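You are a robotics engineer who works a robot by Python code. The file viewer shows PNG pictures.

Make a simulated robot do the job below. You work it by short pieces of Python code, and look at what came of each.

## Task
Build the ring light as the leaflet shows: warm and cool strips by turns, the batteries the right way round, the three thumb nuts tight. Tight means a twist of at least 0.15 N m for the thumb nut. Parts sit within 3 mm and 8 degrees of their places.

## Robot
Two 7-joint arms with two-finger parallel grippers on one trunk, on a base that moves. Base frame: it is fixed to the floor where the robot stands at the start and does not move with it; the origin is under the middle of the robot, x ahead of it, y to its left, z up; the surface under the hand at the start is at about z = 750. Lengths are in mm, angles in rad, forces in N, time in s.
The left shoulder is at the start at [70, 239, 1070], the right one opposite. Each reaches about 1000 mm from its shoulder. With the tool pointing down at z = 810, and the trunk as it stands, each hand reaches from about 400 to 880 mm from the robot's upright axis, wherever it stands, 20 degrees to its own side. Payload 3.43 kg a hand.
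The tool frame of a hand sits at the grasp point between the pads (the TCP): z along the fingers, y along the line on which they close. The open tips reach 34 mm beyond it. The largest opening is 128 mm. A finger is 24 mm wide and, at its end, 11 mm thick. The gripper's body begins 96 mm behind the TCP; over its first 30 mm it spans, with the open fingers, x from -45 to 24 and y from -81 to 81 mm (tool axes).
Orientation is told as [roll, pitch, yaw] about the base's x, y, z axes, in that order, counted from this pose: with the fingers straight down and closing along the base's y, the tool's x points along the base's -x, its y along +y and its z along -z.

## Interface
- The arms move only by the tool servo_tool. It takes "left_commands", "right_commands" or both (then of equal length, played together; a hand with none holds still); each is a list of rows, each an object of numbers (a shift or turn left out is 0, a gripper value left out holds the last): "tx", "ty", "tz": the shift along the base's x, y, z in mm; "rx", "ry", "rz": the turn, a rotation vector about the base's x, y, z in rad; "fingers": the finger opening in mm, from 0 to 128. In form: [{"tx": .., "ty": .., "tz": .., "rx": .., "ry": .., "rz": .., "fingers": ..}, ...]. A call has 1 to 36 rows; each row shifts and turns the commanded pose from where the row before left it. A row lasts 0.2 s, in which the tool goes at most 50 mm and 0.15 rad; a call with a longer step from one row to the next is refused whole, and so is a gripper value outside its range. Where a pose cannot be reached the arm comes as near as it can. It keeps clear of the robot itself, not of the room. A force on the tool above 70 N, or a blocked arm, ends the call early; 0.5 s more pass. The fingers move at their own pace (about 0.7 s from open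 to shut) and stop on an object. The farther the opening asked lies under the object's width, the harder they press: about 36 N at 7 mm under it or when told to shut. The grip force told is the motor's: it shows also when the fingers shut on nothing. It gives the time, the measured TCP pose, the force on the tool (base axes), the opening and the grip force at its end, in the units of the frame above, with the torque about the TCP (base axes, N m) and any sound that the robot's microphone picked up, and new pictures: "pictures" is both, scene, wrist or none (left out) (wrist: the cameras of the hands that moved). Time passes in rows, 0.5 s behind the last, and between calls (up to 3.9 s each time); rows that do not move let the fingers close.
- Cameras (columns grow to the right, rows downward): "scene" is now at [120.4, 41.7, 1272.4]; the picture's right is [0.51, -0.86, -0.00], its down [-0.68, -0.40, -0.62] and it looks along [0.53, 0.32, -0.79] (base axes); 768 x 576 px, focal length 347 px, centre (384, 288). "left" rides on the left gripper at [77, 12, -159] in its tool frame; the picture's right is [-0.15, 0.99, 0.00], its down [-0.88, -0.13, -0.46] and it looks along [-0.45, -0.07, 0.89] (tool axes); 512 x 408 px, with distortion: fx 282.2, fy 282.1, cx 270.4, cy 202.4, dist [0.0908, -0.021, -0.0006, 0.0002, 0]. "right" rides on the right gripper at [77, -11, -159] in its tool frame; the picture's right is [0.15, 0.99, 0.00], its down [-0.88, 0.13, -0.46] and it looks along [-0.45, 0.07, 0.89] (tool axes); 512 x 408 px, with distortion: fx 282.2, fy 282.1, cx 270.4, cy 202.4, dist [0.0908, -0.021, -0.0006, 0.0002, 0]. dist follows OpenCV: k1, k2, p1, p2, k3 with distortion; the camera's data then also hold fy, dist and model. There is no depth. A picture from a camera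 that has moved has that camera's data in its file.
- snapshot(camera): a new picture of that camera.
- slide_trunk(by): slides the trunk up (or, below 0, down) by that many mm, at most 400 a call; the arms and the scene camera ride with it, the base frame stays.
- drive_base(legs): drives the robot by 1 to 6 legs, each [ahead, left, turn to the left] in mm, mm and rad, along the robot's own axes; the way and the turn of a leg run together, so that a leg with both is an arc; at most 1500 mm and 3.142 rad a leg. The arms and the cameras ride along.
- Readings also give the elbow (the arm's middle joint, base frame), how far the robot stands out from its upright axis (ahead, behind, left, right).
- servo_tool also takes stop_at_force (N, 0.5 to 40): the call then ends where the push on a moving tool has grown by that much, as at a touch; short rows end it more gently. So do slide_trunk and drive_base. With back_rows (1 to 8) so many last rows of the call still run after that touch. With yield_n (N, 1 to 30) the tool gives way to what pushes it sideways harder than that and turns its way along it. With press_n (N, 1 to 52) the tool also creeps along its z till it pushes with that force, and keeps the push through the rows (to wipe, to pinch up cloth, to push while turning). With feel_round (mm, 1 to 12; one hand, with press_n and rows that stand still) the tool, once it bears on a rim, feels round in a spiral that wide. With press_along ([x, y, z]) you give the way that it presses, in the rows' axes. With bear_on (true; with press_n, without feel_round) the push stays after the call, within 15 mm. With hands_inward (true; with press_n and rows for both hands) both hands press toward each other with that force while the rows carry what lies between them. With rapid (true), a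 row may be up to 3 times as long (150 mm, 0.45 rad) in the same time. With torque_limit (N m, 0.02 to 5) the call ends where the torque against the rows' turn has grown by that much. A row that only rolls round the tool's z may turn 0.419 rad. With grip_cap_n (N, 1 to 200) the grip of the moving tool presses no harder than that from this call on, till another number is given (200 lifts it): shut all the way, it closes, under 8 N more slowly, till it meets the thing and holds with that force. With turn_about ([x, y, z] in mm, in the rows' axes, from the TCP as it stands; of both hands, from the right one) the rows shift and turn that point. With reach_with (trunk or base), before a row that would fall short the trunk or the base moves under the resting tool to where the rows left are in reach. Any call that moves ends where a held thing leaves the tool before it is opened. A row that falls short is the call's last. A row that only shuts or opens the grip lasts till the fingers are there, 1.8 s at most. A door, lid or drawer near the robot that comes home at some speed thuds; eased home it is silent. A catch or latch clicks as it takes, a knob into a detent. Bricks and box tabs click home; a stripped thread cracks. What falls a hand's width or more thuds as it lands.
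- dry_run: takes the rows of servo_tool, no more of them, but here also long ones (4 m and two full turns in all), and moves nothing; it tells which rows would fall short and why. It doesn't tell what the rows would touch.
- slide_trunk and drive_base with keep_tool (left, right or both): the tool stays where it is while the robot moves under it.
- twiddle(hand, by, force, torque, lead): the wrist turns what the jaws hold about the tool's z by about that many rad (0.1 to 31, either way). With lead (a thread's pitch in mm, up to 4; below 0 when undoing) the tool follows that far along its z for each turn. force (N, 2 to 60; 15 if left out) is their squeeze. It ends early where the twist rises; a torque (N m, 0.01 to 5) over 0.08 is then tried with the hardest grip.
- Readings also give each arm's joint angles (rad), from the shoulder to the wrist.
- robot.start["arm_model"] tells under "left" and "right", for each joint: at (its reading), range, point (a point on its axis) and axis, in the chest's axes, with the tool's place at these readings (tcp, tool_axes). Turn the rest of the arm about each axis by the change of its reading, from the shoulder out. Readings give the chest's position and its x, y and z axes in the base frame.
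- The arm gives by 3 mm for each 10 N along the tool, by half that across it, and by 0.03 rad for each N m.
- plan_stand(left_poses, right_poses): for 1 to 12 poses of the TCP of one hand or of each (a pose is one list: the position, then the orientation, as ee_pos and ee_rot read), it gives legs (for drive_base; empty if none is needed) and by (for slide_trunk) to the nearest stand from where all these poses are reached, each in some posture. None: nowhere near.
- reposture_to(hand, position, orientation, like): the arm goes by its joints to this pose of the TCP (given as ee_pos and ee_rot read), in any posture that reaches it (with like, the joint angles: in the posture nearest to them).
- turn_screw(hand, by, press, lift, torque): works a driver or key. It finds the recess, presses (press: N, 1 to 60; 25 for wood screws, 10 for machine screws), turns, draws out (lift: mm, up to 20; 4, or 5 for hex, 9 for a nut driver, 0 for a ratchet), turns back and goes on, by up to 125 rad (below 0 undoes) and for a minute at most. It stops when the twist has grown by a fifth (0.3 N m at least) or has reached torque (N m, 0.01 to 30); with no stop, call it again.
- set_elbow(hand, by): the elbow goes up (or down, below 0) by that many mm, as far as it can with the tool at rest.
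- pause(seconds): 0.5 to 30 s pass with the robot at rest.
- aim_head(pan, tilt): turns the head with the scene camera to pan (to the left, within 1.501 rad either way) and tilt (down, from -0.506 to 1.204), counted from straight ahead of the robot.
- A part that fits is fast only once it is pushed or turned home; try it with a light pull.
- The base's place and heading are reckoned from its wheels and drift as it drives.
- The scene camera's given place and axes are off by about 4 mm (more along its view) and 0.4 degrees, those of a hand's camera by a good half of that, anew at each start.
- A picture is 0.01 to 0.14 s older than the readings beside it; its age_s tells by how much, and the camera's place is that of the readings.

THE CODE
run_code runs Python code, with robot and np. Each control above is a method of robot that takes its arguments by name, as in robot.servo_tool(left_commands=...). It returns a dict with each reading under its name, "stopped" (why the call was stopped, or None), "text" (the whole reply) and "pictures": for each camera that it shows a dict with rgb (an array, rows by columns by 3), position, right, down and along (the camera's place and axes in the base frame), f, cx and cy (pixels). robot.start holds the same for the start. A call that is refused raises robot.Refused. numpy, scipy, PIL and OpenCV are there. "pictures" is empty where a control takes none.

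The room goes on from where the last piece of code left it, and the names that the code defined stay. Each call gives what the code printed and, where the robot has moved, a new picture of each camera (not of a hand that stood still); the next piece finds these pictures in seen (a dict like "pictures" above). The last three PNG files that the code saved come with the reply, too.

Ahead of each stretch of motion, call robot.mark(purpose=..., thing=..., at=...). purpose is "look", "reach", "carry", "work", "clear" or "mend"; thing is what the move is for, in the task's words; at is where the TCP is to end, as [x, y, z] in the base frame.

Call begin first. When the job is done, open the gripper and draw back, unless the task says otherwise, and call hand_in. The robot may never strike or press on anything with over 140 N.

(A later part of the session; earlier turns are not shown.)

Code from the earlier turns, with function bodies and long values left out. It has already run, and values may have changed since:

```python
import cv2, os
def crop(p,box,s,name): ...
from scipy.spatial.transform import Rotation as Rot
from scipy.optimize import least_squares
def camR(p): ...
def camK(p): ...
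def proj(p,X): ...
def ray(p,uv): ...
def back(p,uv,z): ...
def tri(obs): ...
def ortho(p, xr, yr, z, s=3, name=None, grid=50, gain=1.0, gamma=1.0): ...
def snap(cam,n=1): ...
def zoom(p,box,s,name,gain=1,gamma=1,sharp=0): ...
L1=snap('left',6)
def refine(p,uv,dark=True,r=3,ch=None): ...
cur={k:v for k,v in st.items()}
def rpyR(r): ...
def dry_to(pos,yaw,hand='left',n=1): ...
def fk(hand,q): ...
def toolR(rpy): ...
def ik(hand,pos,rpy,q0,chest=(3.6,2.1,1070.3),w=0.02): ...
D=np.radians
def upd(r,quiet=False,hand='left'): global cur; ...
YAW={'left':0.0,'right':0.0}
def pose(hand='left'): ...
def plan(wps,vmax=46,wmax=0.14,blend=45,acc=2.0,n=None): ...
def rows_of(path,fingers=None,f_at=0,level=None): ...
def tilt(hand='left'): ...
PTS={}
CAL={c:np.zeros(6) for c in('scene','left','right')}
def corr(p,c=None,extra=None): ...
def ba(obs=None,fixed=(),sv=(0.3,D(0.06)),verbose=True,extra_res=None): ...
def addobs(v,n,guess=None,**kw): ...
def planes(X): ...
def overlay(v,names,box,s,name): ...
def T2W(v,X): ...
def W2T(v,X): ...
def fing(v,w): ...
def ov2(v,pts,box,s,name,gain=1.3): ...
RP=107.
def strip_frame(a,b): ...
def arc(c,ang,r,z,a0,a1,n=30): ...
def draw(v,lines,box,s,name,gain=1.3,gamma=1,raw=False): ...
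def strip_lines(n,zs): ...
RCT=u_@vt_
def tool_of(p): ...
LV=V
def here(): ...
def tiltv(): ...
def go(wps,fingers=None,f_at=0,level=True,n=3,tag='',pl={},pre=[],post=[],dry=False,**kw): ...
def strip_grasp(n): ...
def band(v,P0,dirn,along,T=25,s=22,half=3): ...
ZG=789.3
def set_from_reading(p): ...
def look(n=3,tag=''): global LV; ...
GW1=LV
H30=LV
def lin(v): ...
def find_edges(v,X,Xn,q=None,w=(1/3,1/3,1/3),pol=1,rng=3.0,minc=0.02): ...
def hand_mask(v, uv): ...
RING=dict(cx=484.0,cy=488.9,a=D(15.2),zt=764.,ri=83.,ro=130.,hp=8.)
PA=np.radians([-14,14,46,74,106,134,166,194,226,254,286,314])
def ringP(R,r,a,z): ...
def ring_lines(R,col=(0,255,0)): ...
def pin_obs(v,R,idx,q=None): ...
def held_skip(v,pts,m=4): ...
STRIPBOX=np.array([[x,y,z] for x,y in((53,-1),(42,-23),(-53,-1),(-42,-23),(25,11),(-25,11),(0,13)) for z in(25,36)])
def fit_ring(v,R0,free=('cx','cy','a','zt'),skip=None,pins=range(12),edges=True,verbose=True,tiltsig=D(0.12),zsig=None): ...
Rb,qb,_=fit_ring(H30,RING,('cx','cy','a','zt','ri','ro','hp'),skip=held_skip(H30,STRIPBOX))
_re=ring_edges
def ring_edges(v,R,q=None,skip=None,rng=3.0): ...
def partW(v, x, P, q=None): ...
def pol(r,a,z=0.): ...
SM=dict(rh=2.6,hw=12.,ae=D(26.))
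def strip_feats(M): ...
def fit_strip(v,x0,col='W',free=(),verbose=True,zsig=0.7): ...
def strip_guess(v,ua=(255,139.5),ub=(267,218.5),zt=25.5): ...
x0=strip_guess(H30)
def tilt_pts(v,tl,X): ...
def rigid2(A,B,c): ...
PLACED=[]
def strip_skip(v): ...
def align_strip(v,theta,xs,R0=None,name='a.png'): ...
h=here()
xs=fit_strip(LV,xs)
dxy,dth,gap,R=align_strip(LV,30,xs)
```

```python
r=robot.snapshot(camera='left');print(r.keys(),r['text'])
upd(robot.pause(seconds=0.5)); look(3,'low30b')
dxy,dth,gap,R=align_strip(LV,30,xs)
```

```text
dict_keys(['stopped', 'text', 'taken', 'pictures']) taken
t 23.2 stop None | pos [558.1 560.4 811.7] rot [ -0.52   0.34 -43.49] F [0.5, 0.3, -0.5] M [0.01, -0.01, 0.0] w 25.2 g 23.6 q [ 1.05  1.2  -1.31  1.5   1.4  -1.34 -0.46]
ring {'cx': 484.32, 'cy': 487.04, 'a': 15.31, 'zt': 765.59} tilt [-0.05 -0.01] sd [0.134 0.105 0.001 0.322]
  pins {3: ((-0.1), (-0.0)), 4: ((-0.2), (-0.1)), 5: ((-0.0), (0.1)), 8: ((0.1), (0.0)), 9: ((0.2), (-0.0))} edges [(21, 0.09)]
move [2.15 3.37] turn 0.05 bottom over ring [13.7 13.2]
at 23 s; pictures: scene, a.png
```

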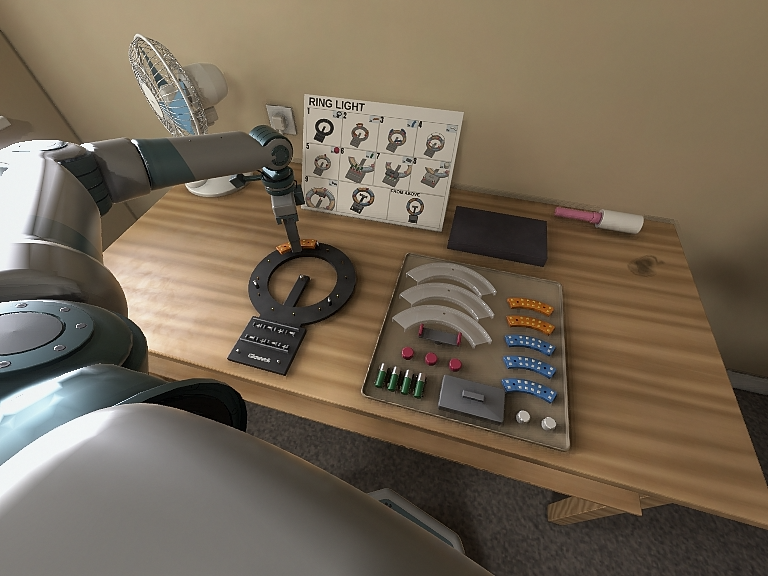

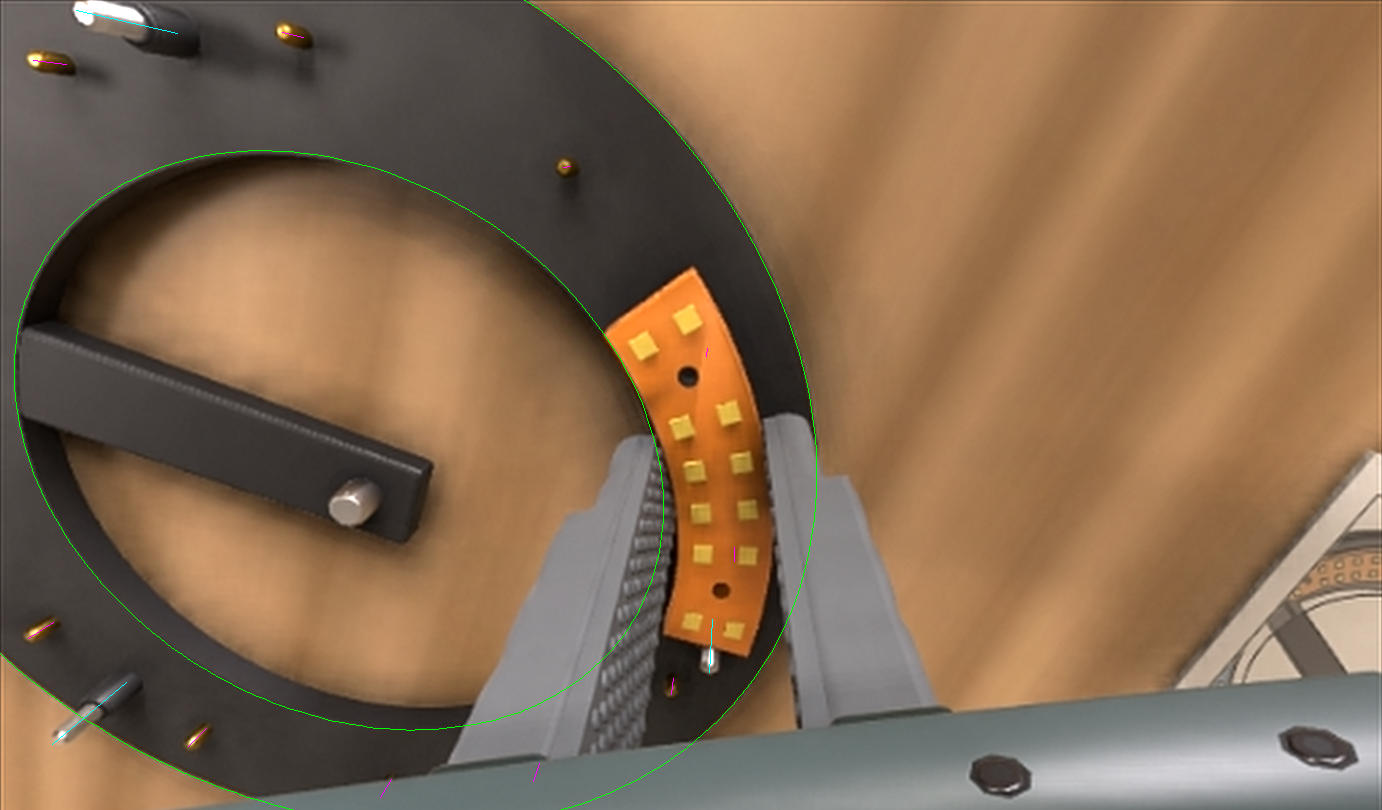

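```python
CMD=np.zeros(6); HIST=[]
def servo(rows,quiet=False,**kw):
    global CMD
    rows=[{k:float(v) for k,v in r.items()} for r in rows]
    r=robot.servo_tool(left_commands=rows,**kw)
    dl=np.array([[x.get(k,0) for k in('tx','ty','tz','rx','ry','rz')] for x in rows]).sum(0)
    CMD=CMD+dl; YAW['left']+=dl[5] if r['stopped'] is None else 0
    upd(r,quiet); HIST.append((CMD.copy(),np.r_[cur['left_ee_pos'],cur['left_ee_rot']],np.array(cur['left_joint angles']),r['stopped']))
    return r
def step(d,n=1,**kw):
    d=np.r_[d,np.zeros(4-len(d))]/n
    return servo([dict(tx=d[0],ty=d[1],tz=d[2],rz=d[3])]*n,**kw)
step([dxy[0],dxy[1],-2.,dth],2); look(3,'low30c')
dxy,dth,gap,R=align_strip(LV,30,xs)
```

```text
t 23.9 stop None | pos [559.7 566.2 810.1] rot [ -0.63   0.34 -43.49] F [-0.2, -0.4, -0.1] M [0.03, -0.03, 0.03] w 25.2 g 23.7 q [ 1.05  1.19 -1.31  1.48  1.4  -1.33 -0.48]
    left joints allow a turn about the tool's z of: [2.443, -3.491]
ring {'cx': 483.62, 'cy': 489.13, 'a': 15.34, 'zt': 765.72} tilt [-0.02 -0.01] sd [0.141 0.113 0.001 0.33 ]
  pins {3: ((0.0), (-0.0)), 4: ((-0.2), (-0.0)), 9: ((0.1), (0.0))} edges [(18, 0.1)]
move [-0.15 -0.28] turn 0.08 bottom over ring [12.  11.4]
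at 24 s; pictures: scene, left, a.png
```

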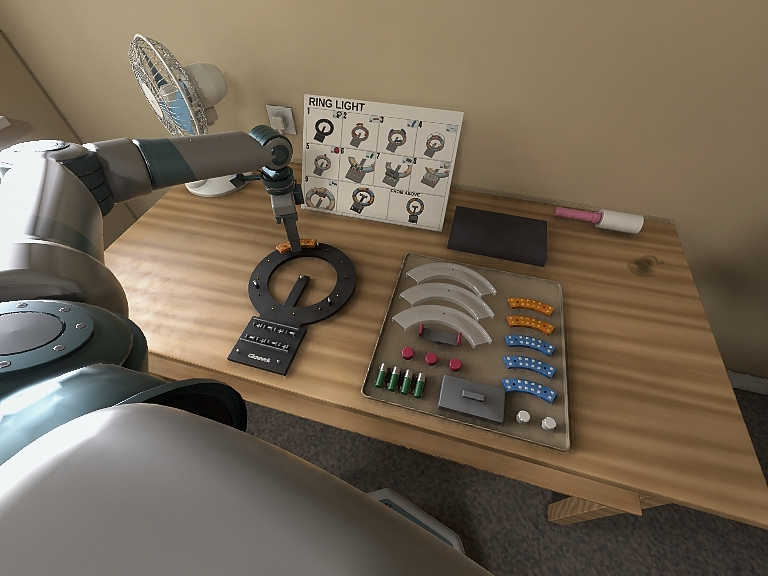

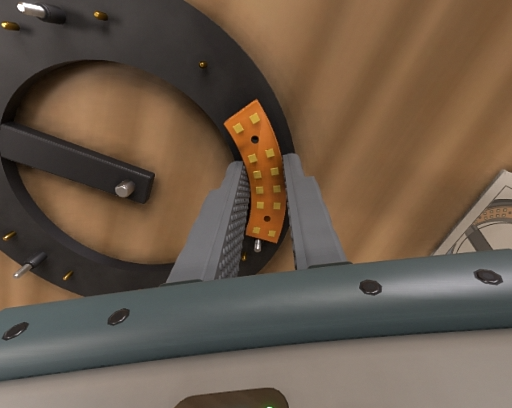

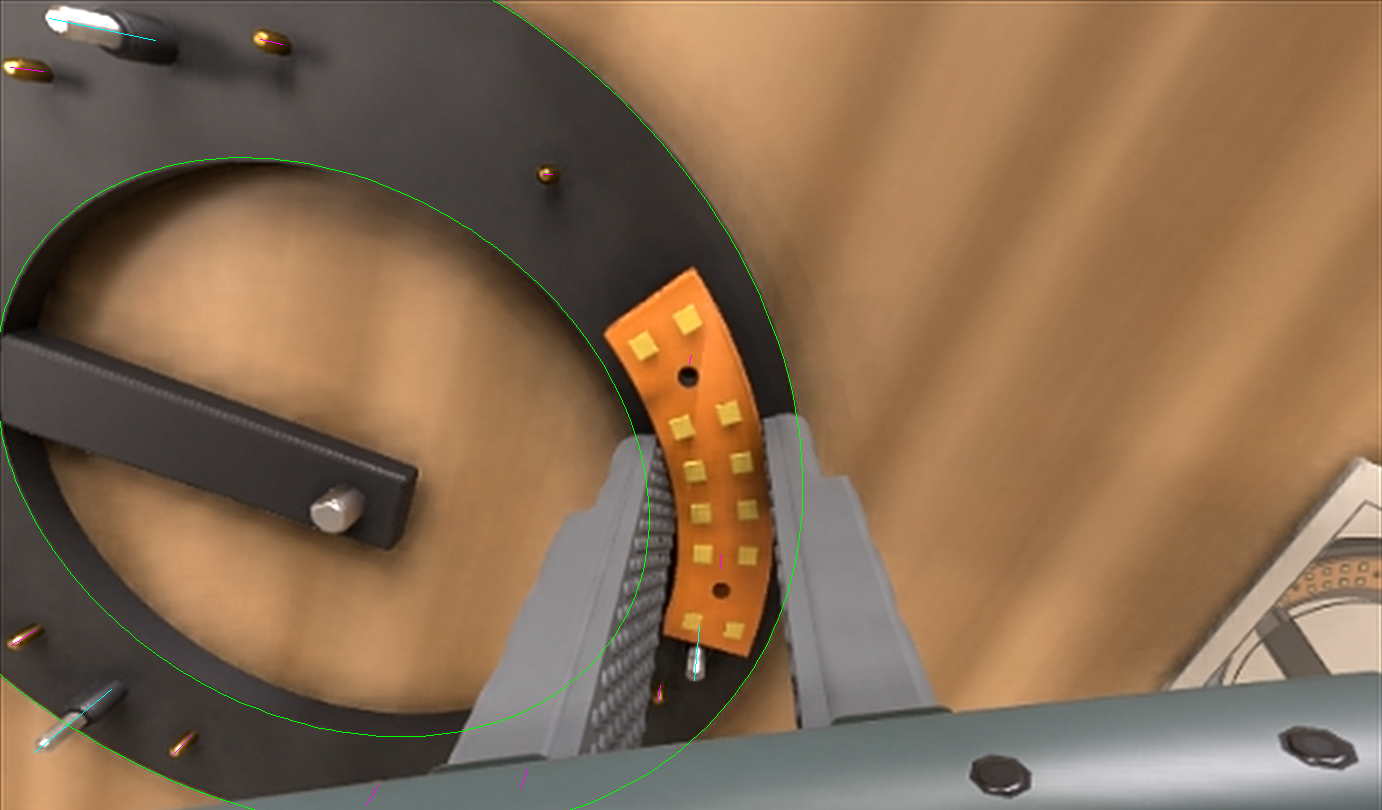

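```python
robot.mark(purpose='carry',thing='warm strip',at=[559.5,565,798.5])
r=servo([dict(tx=dxy[0],ty=dxy[1],tz=-2.)]+[dict(tz=-2.5)]*5,stop_at_force=7); look(3,'in30')
xs2=fit_strip(LV,xs)
dxy,dth,gap,R=align_strip(LV,30,xs2)
```

```text
t 25.4 stop None | pos [559.9 566.5 797.8] rot [ -0.46   0.17 -43.37] F [-1.8, 0.5, 2.2] M [-0.02, 0.03, -0.01] w 25.2 g 23.6 q [ 1.03  1.18 -1.31  1.46  1.4  -1.31 -0.48]
    left joints allow a turn about the tool's z of: [2.443, -3.491]
strip [-0.12 -0.61 22.62] [-1.27  0.34  0.1 ] {} [(24, -0.07, 0.08), (24, 0.02, 0.11), (10, -0.08, 0.1), (12, 0.11, 0.05), (7, -0.05, 0.09)]
ring {'cx': 483.95, 'cy': 489.01, 'a': 15.39, 'zt': 765.31} tilt [-0.06  0.02] sd [0.193 0.119 0.002 0.36 ]
  pins {3: ((-0.1), (-0.1)), 4: ((-0.0), (0.0))} edges [(10, 0.11)]
move [-0.16 -0.67] turn 0.04 bottom over ring [ 0.2 -0.3]
at 25 s; pictures: scene, left, a.png
```

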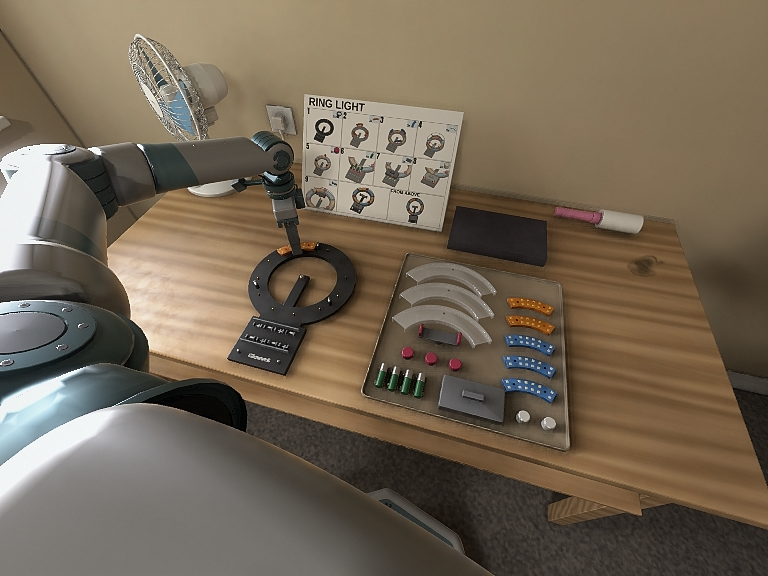

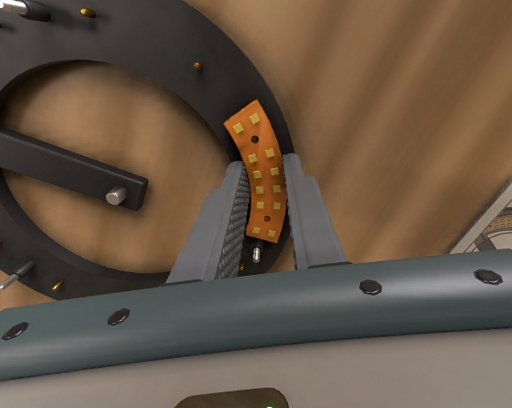

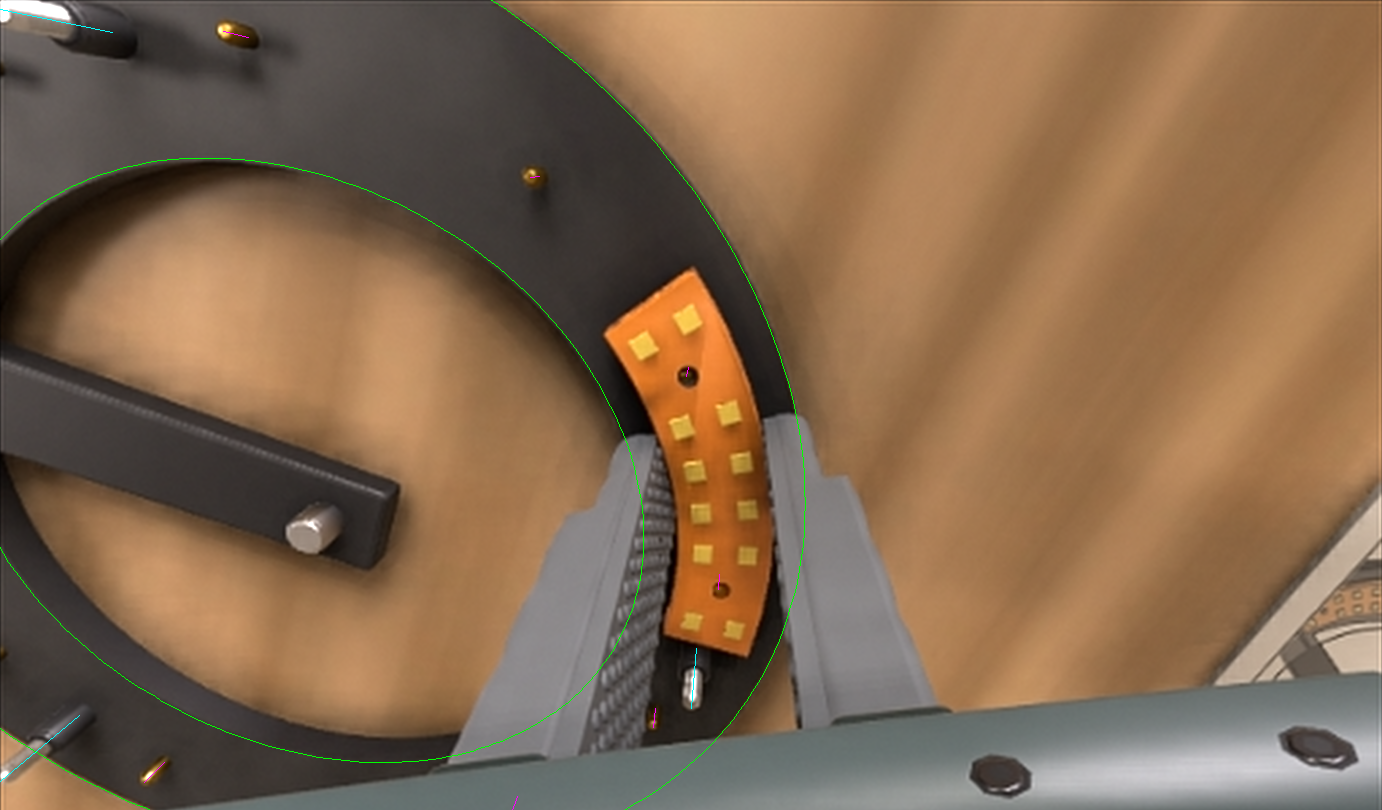

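```python
robot.mark(purpose='work',thing='warm strip',at=[559.5,565,797.5])
r=servo([dict(tz=-1.5)]*4,stop_at_force=11); look(3,'in30b')
xs2=fit_strip(LV,xs)
dxy,dth,gap,R=align_strip(LV,30,xs2)
zoom(LV,(215,90,305,275),6,'b.png',gain=1.2)
```

```text
t 26.5 stop None | pos [559.6 565.3 796.9] rot [ -0.11   0.23 -43.26] F [-1.5, -1.2, 10.6] M [0.06, 0.05, 0.0] w 25.3 g 23.0 q [ 1.03  1.18 -1.31  1.46  1.4  -1.3  -0.48]
    left joints allow a turn about the tool's z of: [2.443, -3.491]
strip [-0.36 -0.74 22.81] [-1.53  0.23 -0.01] {} [(24, -0.03, 0.05), (24, -0.05, 0.08), (11, 0.0, 0.08), (12, 0.06, 0.1), (7, -0.05, 0.12)]
ring {'cx': 483.9, 'cy': 487.9, 'a': 15.43, 'zt': 765.39} tilt [-0.11  0.01] sd [0.192 0.123 0.002 0.387]
  pins {3: ((-0.1), (-0.1)), 4: ((-0.2), (0.1))} edges [(8, 0.07)]
move [-0.2 -0.4] turn 0.22 bottom over ring [-1.1 -1.5]
at 26 s; pictures: scene, a.png, b.png
```

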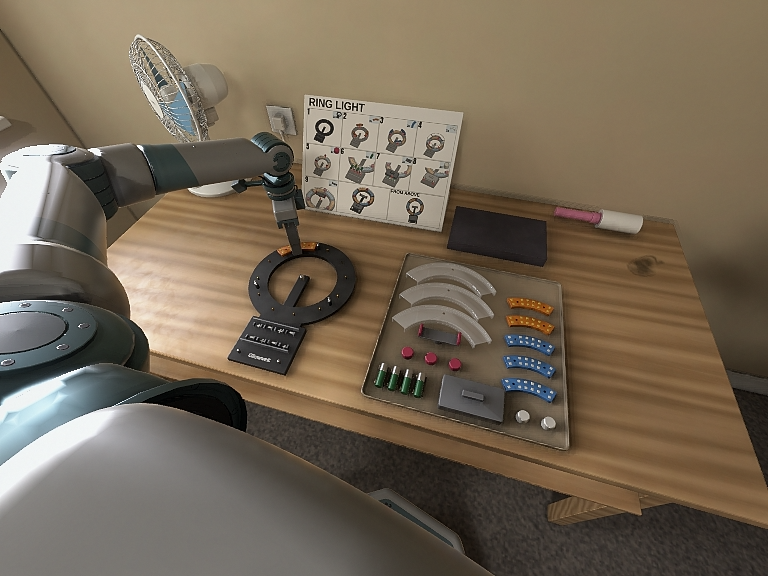

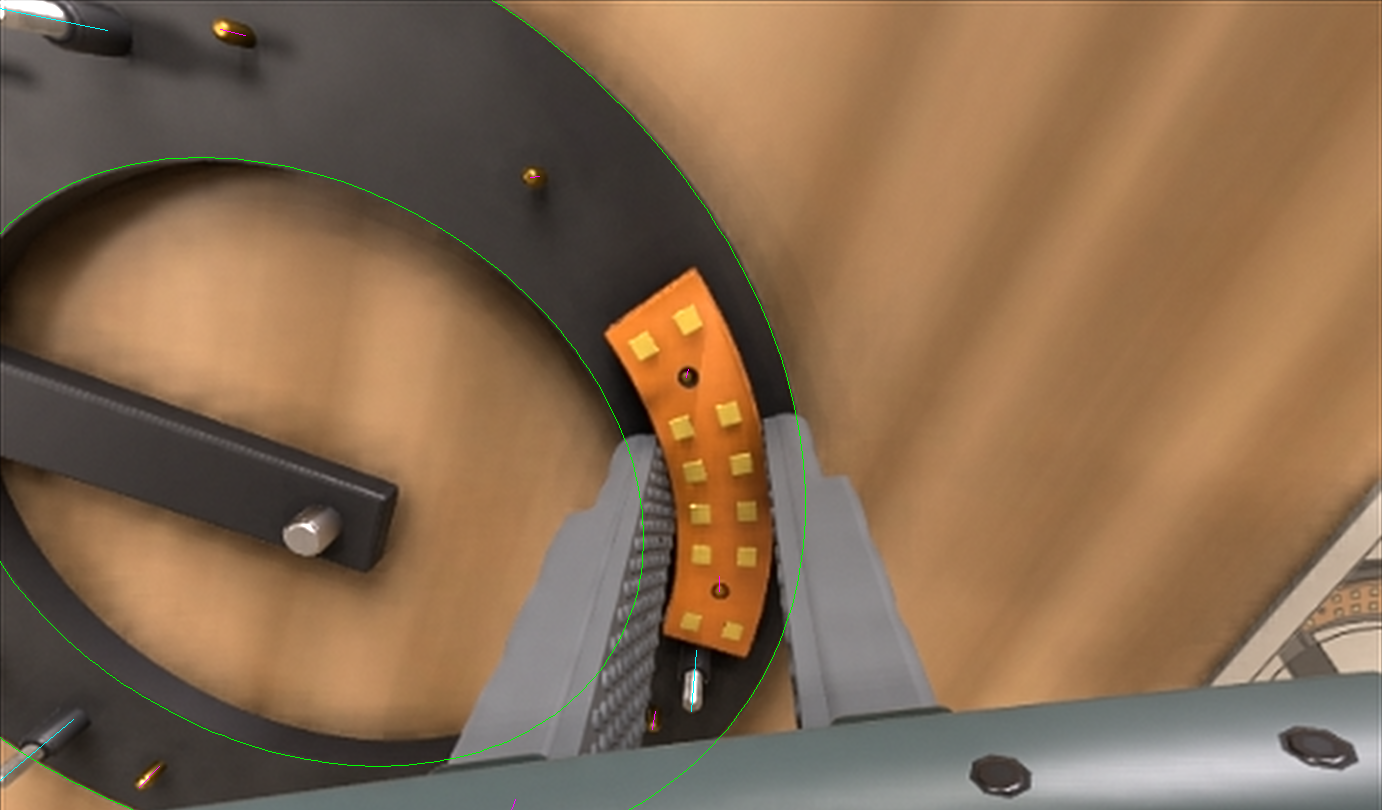

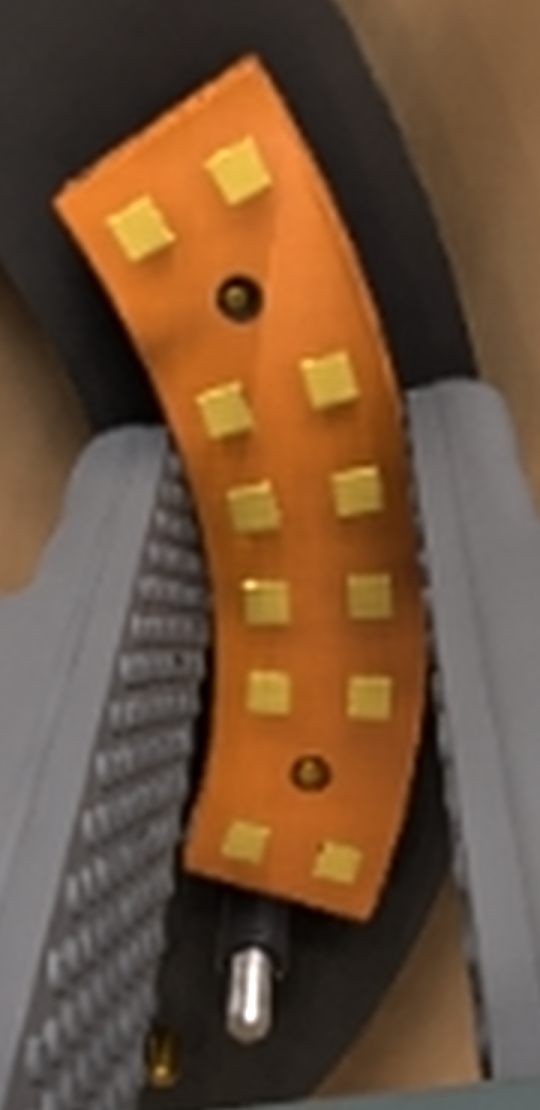

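```python
CAL['left'][:3]+=3.2*(RCT@[0,0,1.]); RING['zt']-=3.2; xs2[2]+=3.2; xs[2]+=3.2
RING.update(cx=483.9,cy=488.2,a=D(15.4))
robot.mark(purpose='work',thing='warm strip',at=[559.5,565,799])
r=servo([dict(tz=2.5)]*3+[dict(tz=0)]*2); look(3,'pull30')
xs3=fit_strip(LV,xs2)
dxy,dth,gap,R=align_strip(LV,30,xs3)
```

```text
t 27.5 stop None | pos [559.9 565.7 800.1] rot [ -0.29   0.23 -43.26] F [0.2, -0.2, -0.8] M [-0.02, -0.01, -0.04] w 25.3 g 23.3 q [ 1.03  1.18 -1.31  1.47  1.4  -1.31 -0.48]
    left joints allow a turn about the tool's z of: [2.443, -3.491]
strip [-0.34 -0.74 25.93] [-1.54  0.21 -0.03] {} [(24, -0.05, 0.06), (24, -0.03, 0.09), (11, 0.01, 0.07), (13, 0.02, 0.06), (7, -0.1, 0.13)]
ring {'cx': 484.35, 'cy': 488.27, 'a': 15.52, 'zt': 763.33} tilt [-0.05 -0.02] sd [0.201 0.13  0.002 0.418]
  pins {3: ((-0.1), (-0.1)), 4: ((-0.4), (0.1))} edges [(9, 0.06)]
move [-0.09 -0.28] turn 0.32 bottom over ring [1.1 0.7]
at 28 s; pictures: scene, a.png
```

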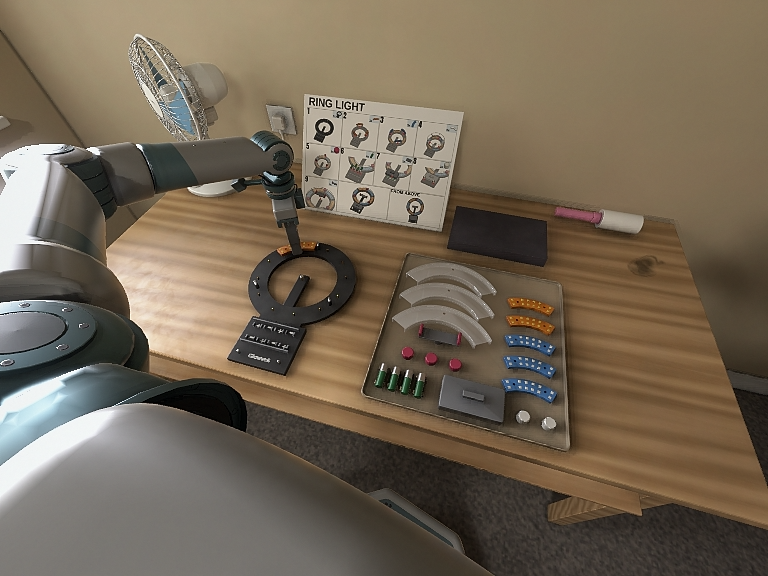

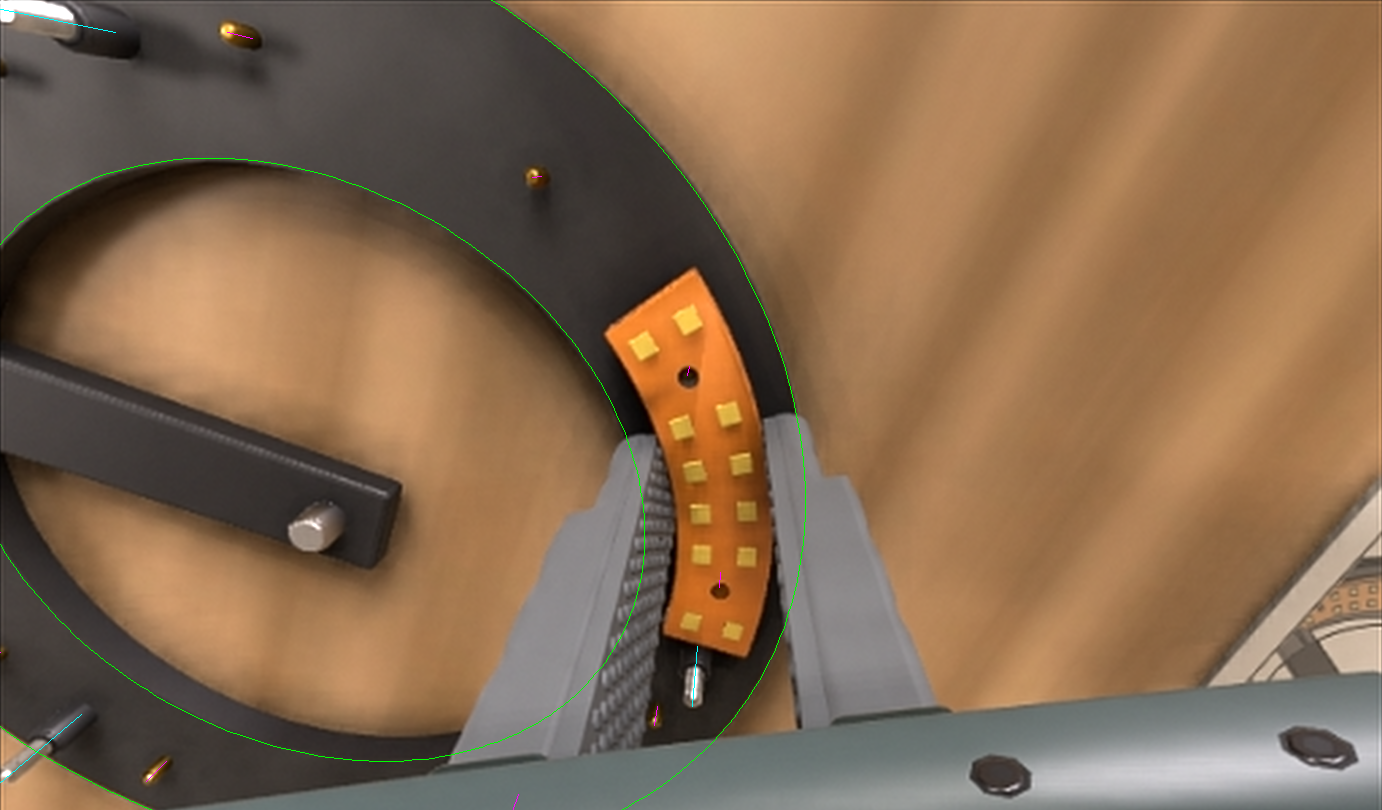

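```python
robot.mark(purpose='work',thing='warm strip',at=[559.5,565,797])
r=servo([dict(tz=-3.)]*4,stop_at_force=22); look(3,'in30c')
xs3=fit_strip(LV,xs2)
dxy,dth,gap,R=align_strip(LV,30,xs3)
zoom(LV,(215,90,305,275),6,'b.png',gain=1.2)
```

```text
t 29.2 stop stopped in row 4 (left hand): the force on the tool changed by as much as was asked; the commanded pose now lies on the row's line, as far along as the tool got | pos [561.5 565.8 795.4] rot [ -0.4    0.29 -43.37] F [-3.2, -1.0, 3.0] M [0.02, 0.01, -0.04] w 25.3 g 23.7 q [ 1.02  1.18 -1.3   1.46  1.4  -1.31 -0.48]
    left joints allow a turn about the tool's z of: [2.443, -3.491] | stopped in row 4 (left hand): the force on the tool changed by as much as was asked; the commanded pose now lies on the row's line, as far along as the tool got
strip [-0.31 -0.81 25.47] [-1.69 -0.01 -0.08] {} [(24, -0.08, 0.06), (24, -0.09, 0.1), (11, 0.13, 0.11), (13, 0.01, 0.06), (7, -0.1, 0.12)]
ring {'cx': 484.97, 'cy': 488.88, 'a': 15.36, 'zt': 761.37} tilt [-0.08  0.02] sd [0.185 0.113 0.002 0.402]
  pins {3: ((-0.0), (-0.0)), 4: ((-0.0), (0.0))} edges [(10, 0.2)]
move [-0.72  0.12] turn 0.42 bottom over ring [-1.3 -1.5]
at 29 s; pictures: scene, a.png, b.png
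```

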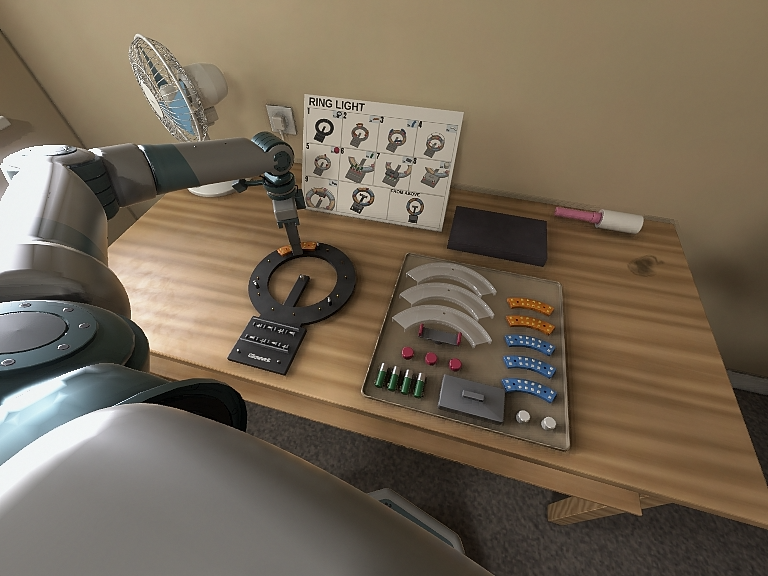

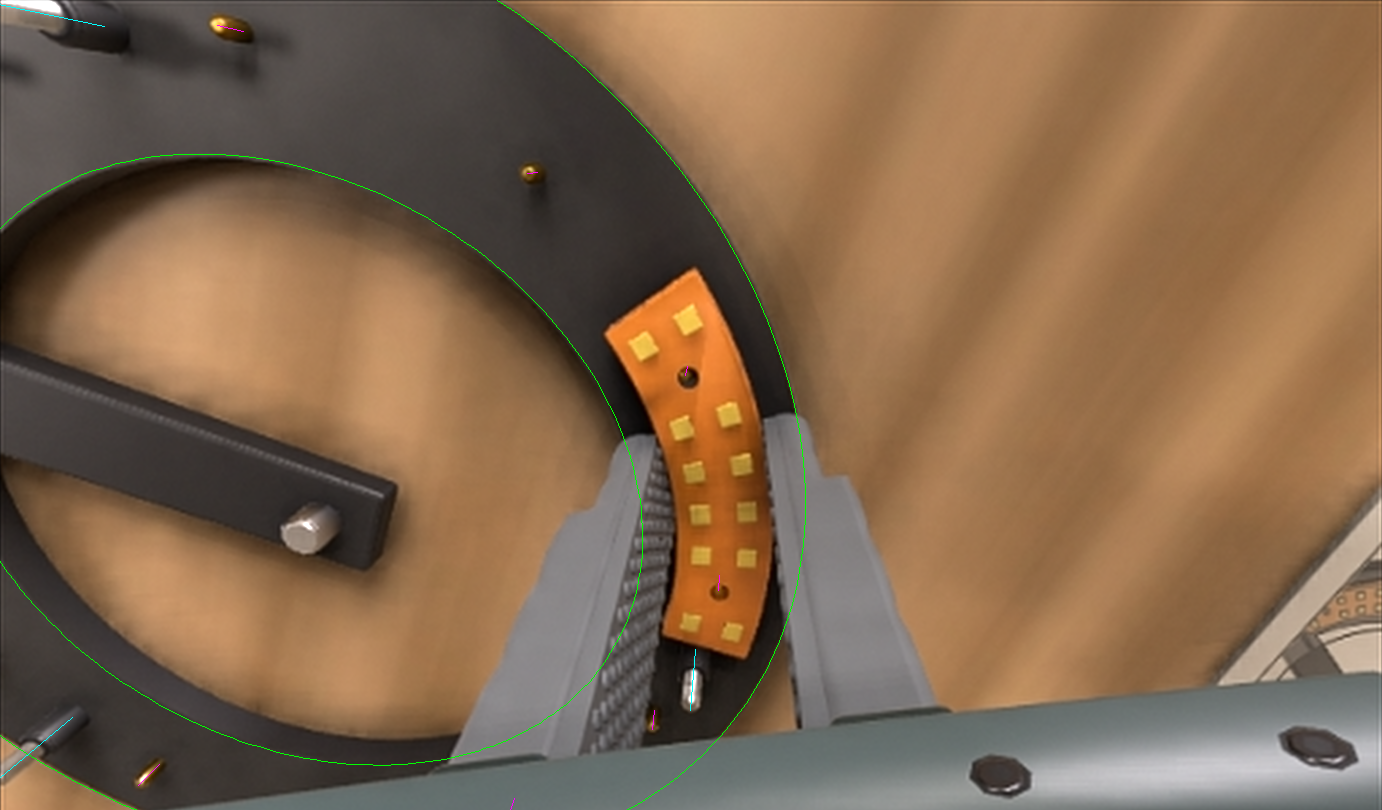

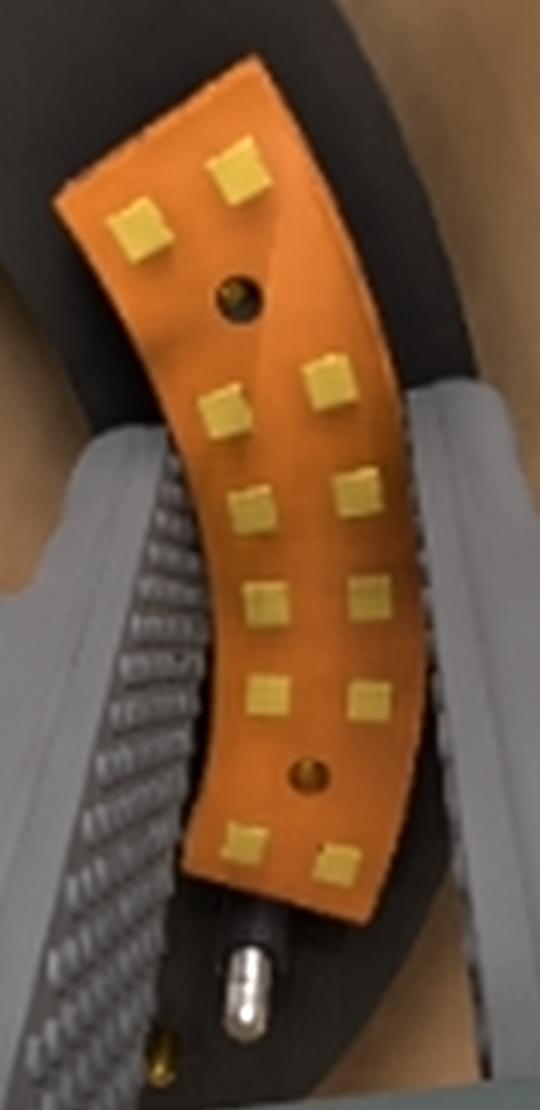

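```python
PLACED.append(30)
def go(wps,fingers=None,f_at=0,level=None,n=3,tag='',pl={},pre=[],post=[],dry=False,start=None,**kw):
    path=plan([here() if start is None else start]+[np.array(w,float) for w in wps],**pl)
    rows=pre+rows_of(path,fingers,f_at,level)+post
    if dry:
        print(len(rows),robot.dry_run(left_commands=[{k:float(v) for k,v in r.items()} for r in rows])['text']); return
    r=servo(rows,**kw); YAW['left']=path[-1][3]
    look(n,tag); print('  err',(here()-path[-1])[:3].round(2),np.degrees(here()[3]-path[-1][3]).round(2),'rows',len(rows),'tilt',np.degrees(-tiltv()).round(2))
    return r
def release(w,thing,rows=2):
    h=here(); robot.mark(purpose='clear',thing=thing,at=[h[0],h[1],h[2]+40])
    servo([dict(fingers=w)],quiet=True)
ZS=763.2
def see_strip(v,n,name='a.png'):
    q=corr(v); out=[]
    for k in 'ab':
        X=PTS[n+k].copy();X[2]=ZS; g=proj(q,X)
        u=refine(v,g,r=7,ch=[.8,.2,0] if n[0]=='W' else [0,.3,.7]); u=refine(v,u,r=5,ch=[.8,.2,0] if n[0]=='W' else [0,.3,.7]); out.append(back(q,u,ZS)); print(n+k,(out[-1]-X).round(1),end=' ')
    print('chord',np.linalg.norm(out[0]-out[1]).round(2))
    m,u,an=strip_frame(*out); c=m[:2]-u*RP*np.cos(D(16))
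    o=arc(c,an,119,ZS,-26,26);i=arc(c,an,95,ZS,26,-26)
    draw(v,[(np.r_[o,i,o[:1]],(0,255,0))],(140,60,400,280),4,name,gain=1.1)
    return m[:2]+u*3.8,an
release(38,'warm strip'); look(2,'rel30')
g,an=strip_grasp('W2'); h=here()
robot.mark(purpose='reach',thing='warm strip',at=[g[0],g[1],ZG])
go([[h[0],h[1],860,h[3]],[*g,860,an-np.pi/2],[*g,810,an-np.pi/2]],level=[0,D(-0.4)],tag='preW2')
g,an=see_strip(LV,'W2'); print(g-here()[:2],np.degrees(an-np.pi/2-here()[3]))
```

```text
t 34.9 stop None | pos [697.1 -14.  809.7] rot [  0.29  -0.29 -74.14] F [-0.2, 0.4, 0.3] M [0.01, -0.02, 0.01] w 38.1 g 0.1 q [ 1.23  0.1  -1.42  1.08  1.21 -1.5  -0.32]
    left joints allow a turn about the tool's z of: [2.618, -3.84]
  err [-0.16  0.05 -0.3 ] 0.43 rows 17 tilt [-0.2  -0.35]
W2a [1.3 0.7 0. ] W2b [1.1 1.1 0. ] chord 58.69
[1.38803707 0.81742872] -0.5222545544692144
at 35 s; pictures: scene, left, a.png
```

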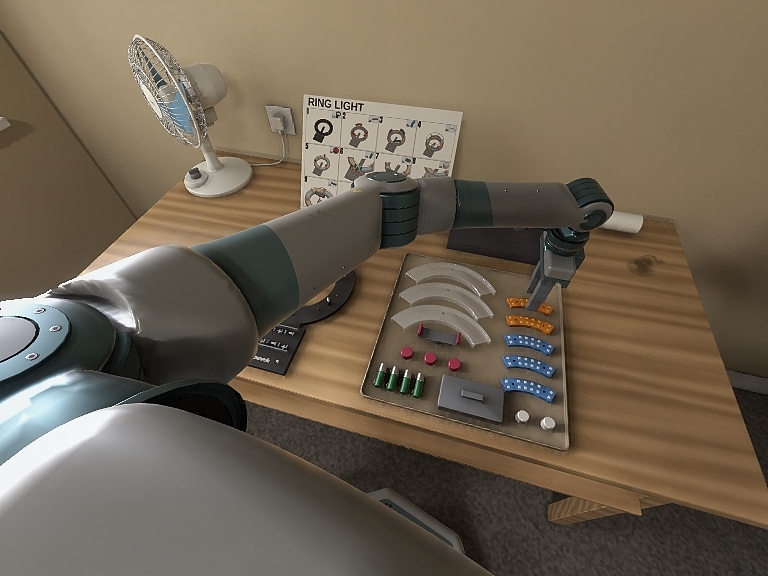

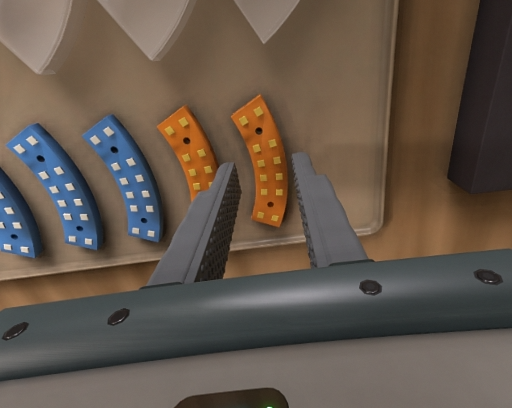

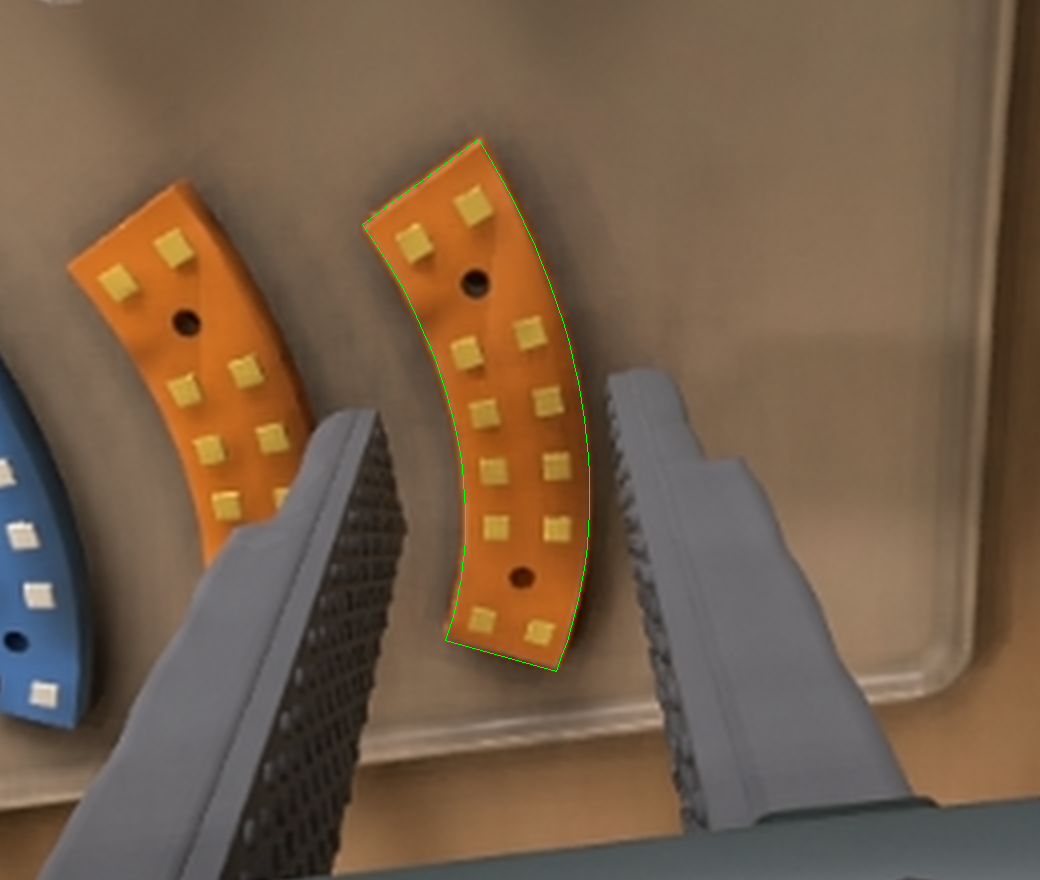

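```python
def grab(g,yaw,z,cap=25,force=5,tag='grip'):
    h=here(); dz=z-h[2]; dy=(yaw-h[3]+np.pi)%(2*np.pi)-np.pi
    n=max(2,int(np.ceil(abs(dz)/5)))
    rows=[dict(tz=dz/n) for i in range(n)]
    for r in rows[:2]: r.update(tx=(g[0]-h[0])/2,ty=(g[1]-h[1])/2,rz=dy/2)
    r=servo(rows,stop_at_force=force)
    if r['stopped']: look(3,'stopped'); return False
    servo([dict(fingers=0)],grip_cap_n=cap); look(3,tag); return True
def strip_target(theta,xs,yaw,gap,side=1):
    # TCP pose that puts the strip over its pins
    P=ringP(RING,RP,D(theta),RING['zt']); an=RING['a']+D(theta)
    y=an-side*np.pi/2-xs[3]; y+=2*np.pi*round((yaw-y)/(2*np.pi))
    off=toolR([0,0,y])@xs[:3]
    return np.r_[P[:2]-off[:2],RING['zt']+gap+10+xs[2],y]
def carry(tgt,zc=865,**kw):
    h=here(); return go([[h[0],h[1],zc,h[3]],[tgt[0],tgt[1],zc,tgt[3]],tgt],**kw)
ok=grab(g,an-np.pi/2,789.2)
if ok:
    xs=fit_strip(LV,strip_guess(LV,zt=26),zsig=1.5)
    t=strip_target(150,xs,D(75),33); print(t)
    robot.mark(purpose='carry',thing='warm strip',at=[t[0],t[1],797])
    carry(t,tag='hov150',n=4)
    xs=fit_strip(LV,xs,zsig=1.5); dxy,dth,gap,R=align_strip(LV,150,xs)
```

```text
t 36.3 stop None | pos [696.9 -14.8 788.7] rot [  0.11  -0.46 -74.71] F [0.5, 0.7, -0.2] M [-0.03, 0.03, 0.0] w 38.1 g 0.1 q [ 1.2   0.08 -1.43  1.04  1.2  -1.47 -0.35]
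    left joints allow a turn about the tool's z of: [2.618, -3.84]
t 37.3 stop None | pos [696.8 -14.5 788.3] rot [ -0.06  -0.11 -74.71] F [0.4, -0.6, 1.1] M [0.05, 0.0, -0.01] w 25.6 g 24.0 q [ 1.2   0.08 -1.43  1.04  1.2  -1.47 -0.36]
    left joints allow a turn about the tool's z of: [2.618, -3.84]
holes in tool [29.39 -4.27 26.  ] [-29.67  -5.56  26.  ] 59.07
strip [-0.37 -0.71 25.85] [-1.2   0.35  0.14] {} [(24, -0.05, 0.05), (24, 0.07, 0.12), (11, -0.11, 0.07), (13, 0.14, 0.14), (7, -0.01, 0.05)]
[379.57754925 514.9745971  831.15439347   1.33700437]
t 43.1 stop None | pos [377.2 516.2 833.6] rot [ 0.46 -0.29 76.32] F [-0.2, 0.6, -0.7] M [-0.02, 0.02, 0.02] w 25.3 g 23.3 q [ 0.68  1.56 -1.12  2.12  1.31 -1.21  1.95]
    left joints allow a turn about the tool's z of: [4.887, -1.047]
  err [-2.38  1.23  2.45] -0.29 rows 23 tilt [0.39 0.38]
strip [-0.56 -0.75 26.27] [-1.13 -0.17  0.02] {} [(24, 0.04, 0.09), (24, 0.07, 0.09), (8, 0.13, 0.11), (13, 0.01, 0.12), (7, 0.18, 0.2)]
ring {'cx': 487.09, 'cy': 485.5, 'a': 15.54, 'zt': 763.16} tilt [ 0.1  -0.08] sd [0.212 0.239 0.001 0.512]
  pins {0: ((-0.6), (-0.1)), 7: ((-0.2), (-0.4)), 8: ((-0.3), (0.1)), 9: ((-0.4), (0.1))} edges [(11, 0.15)]
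move [ 5.6  -4.69] turn 0.36 bottom over ring [33.9 34.4]
at 43 s; pictures: scene, left, a.png
```

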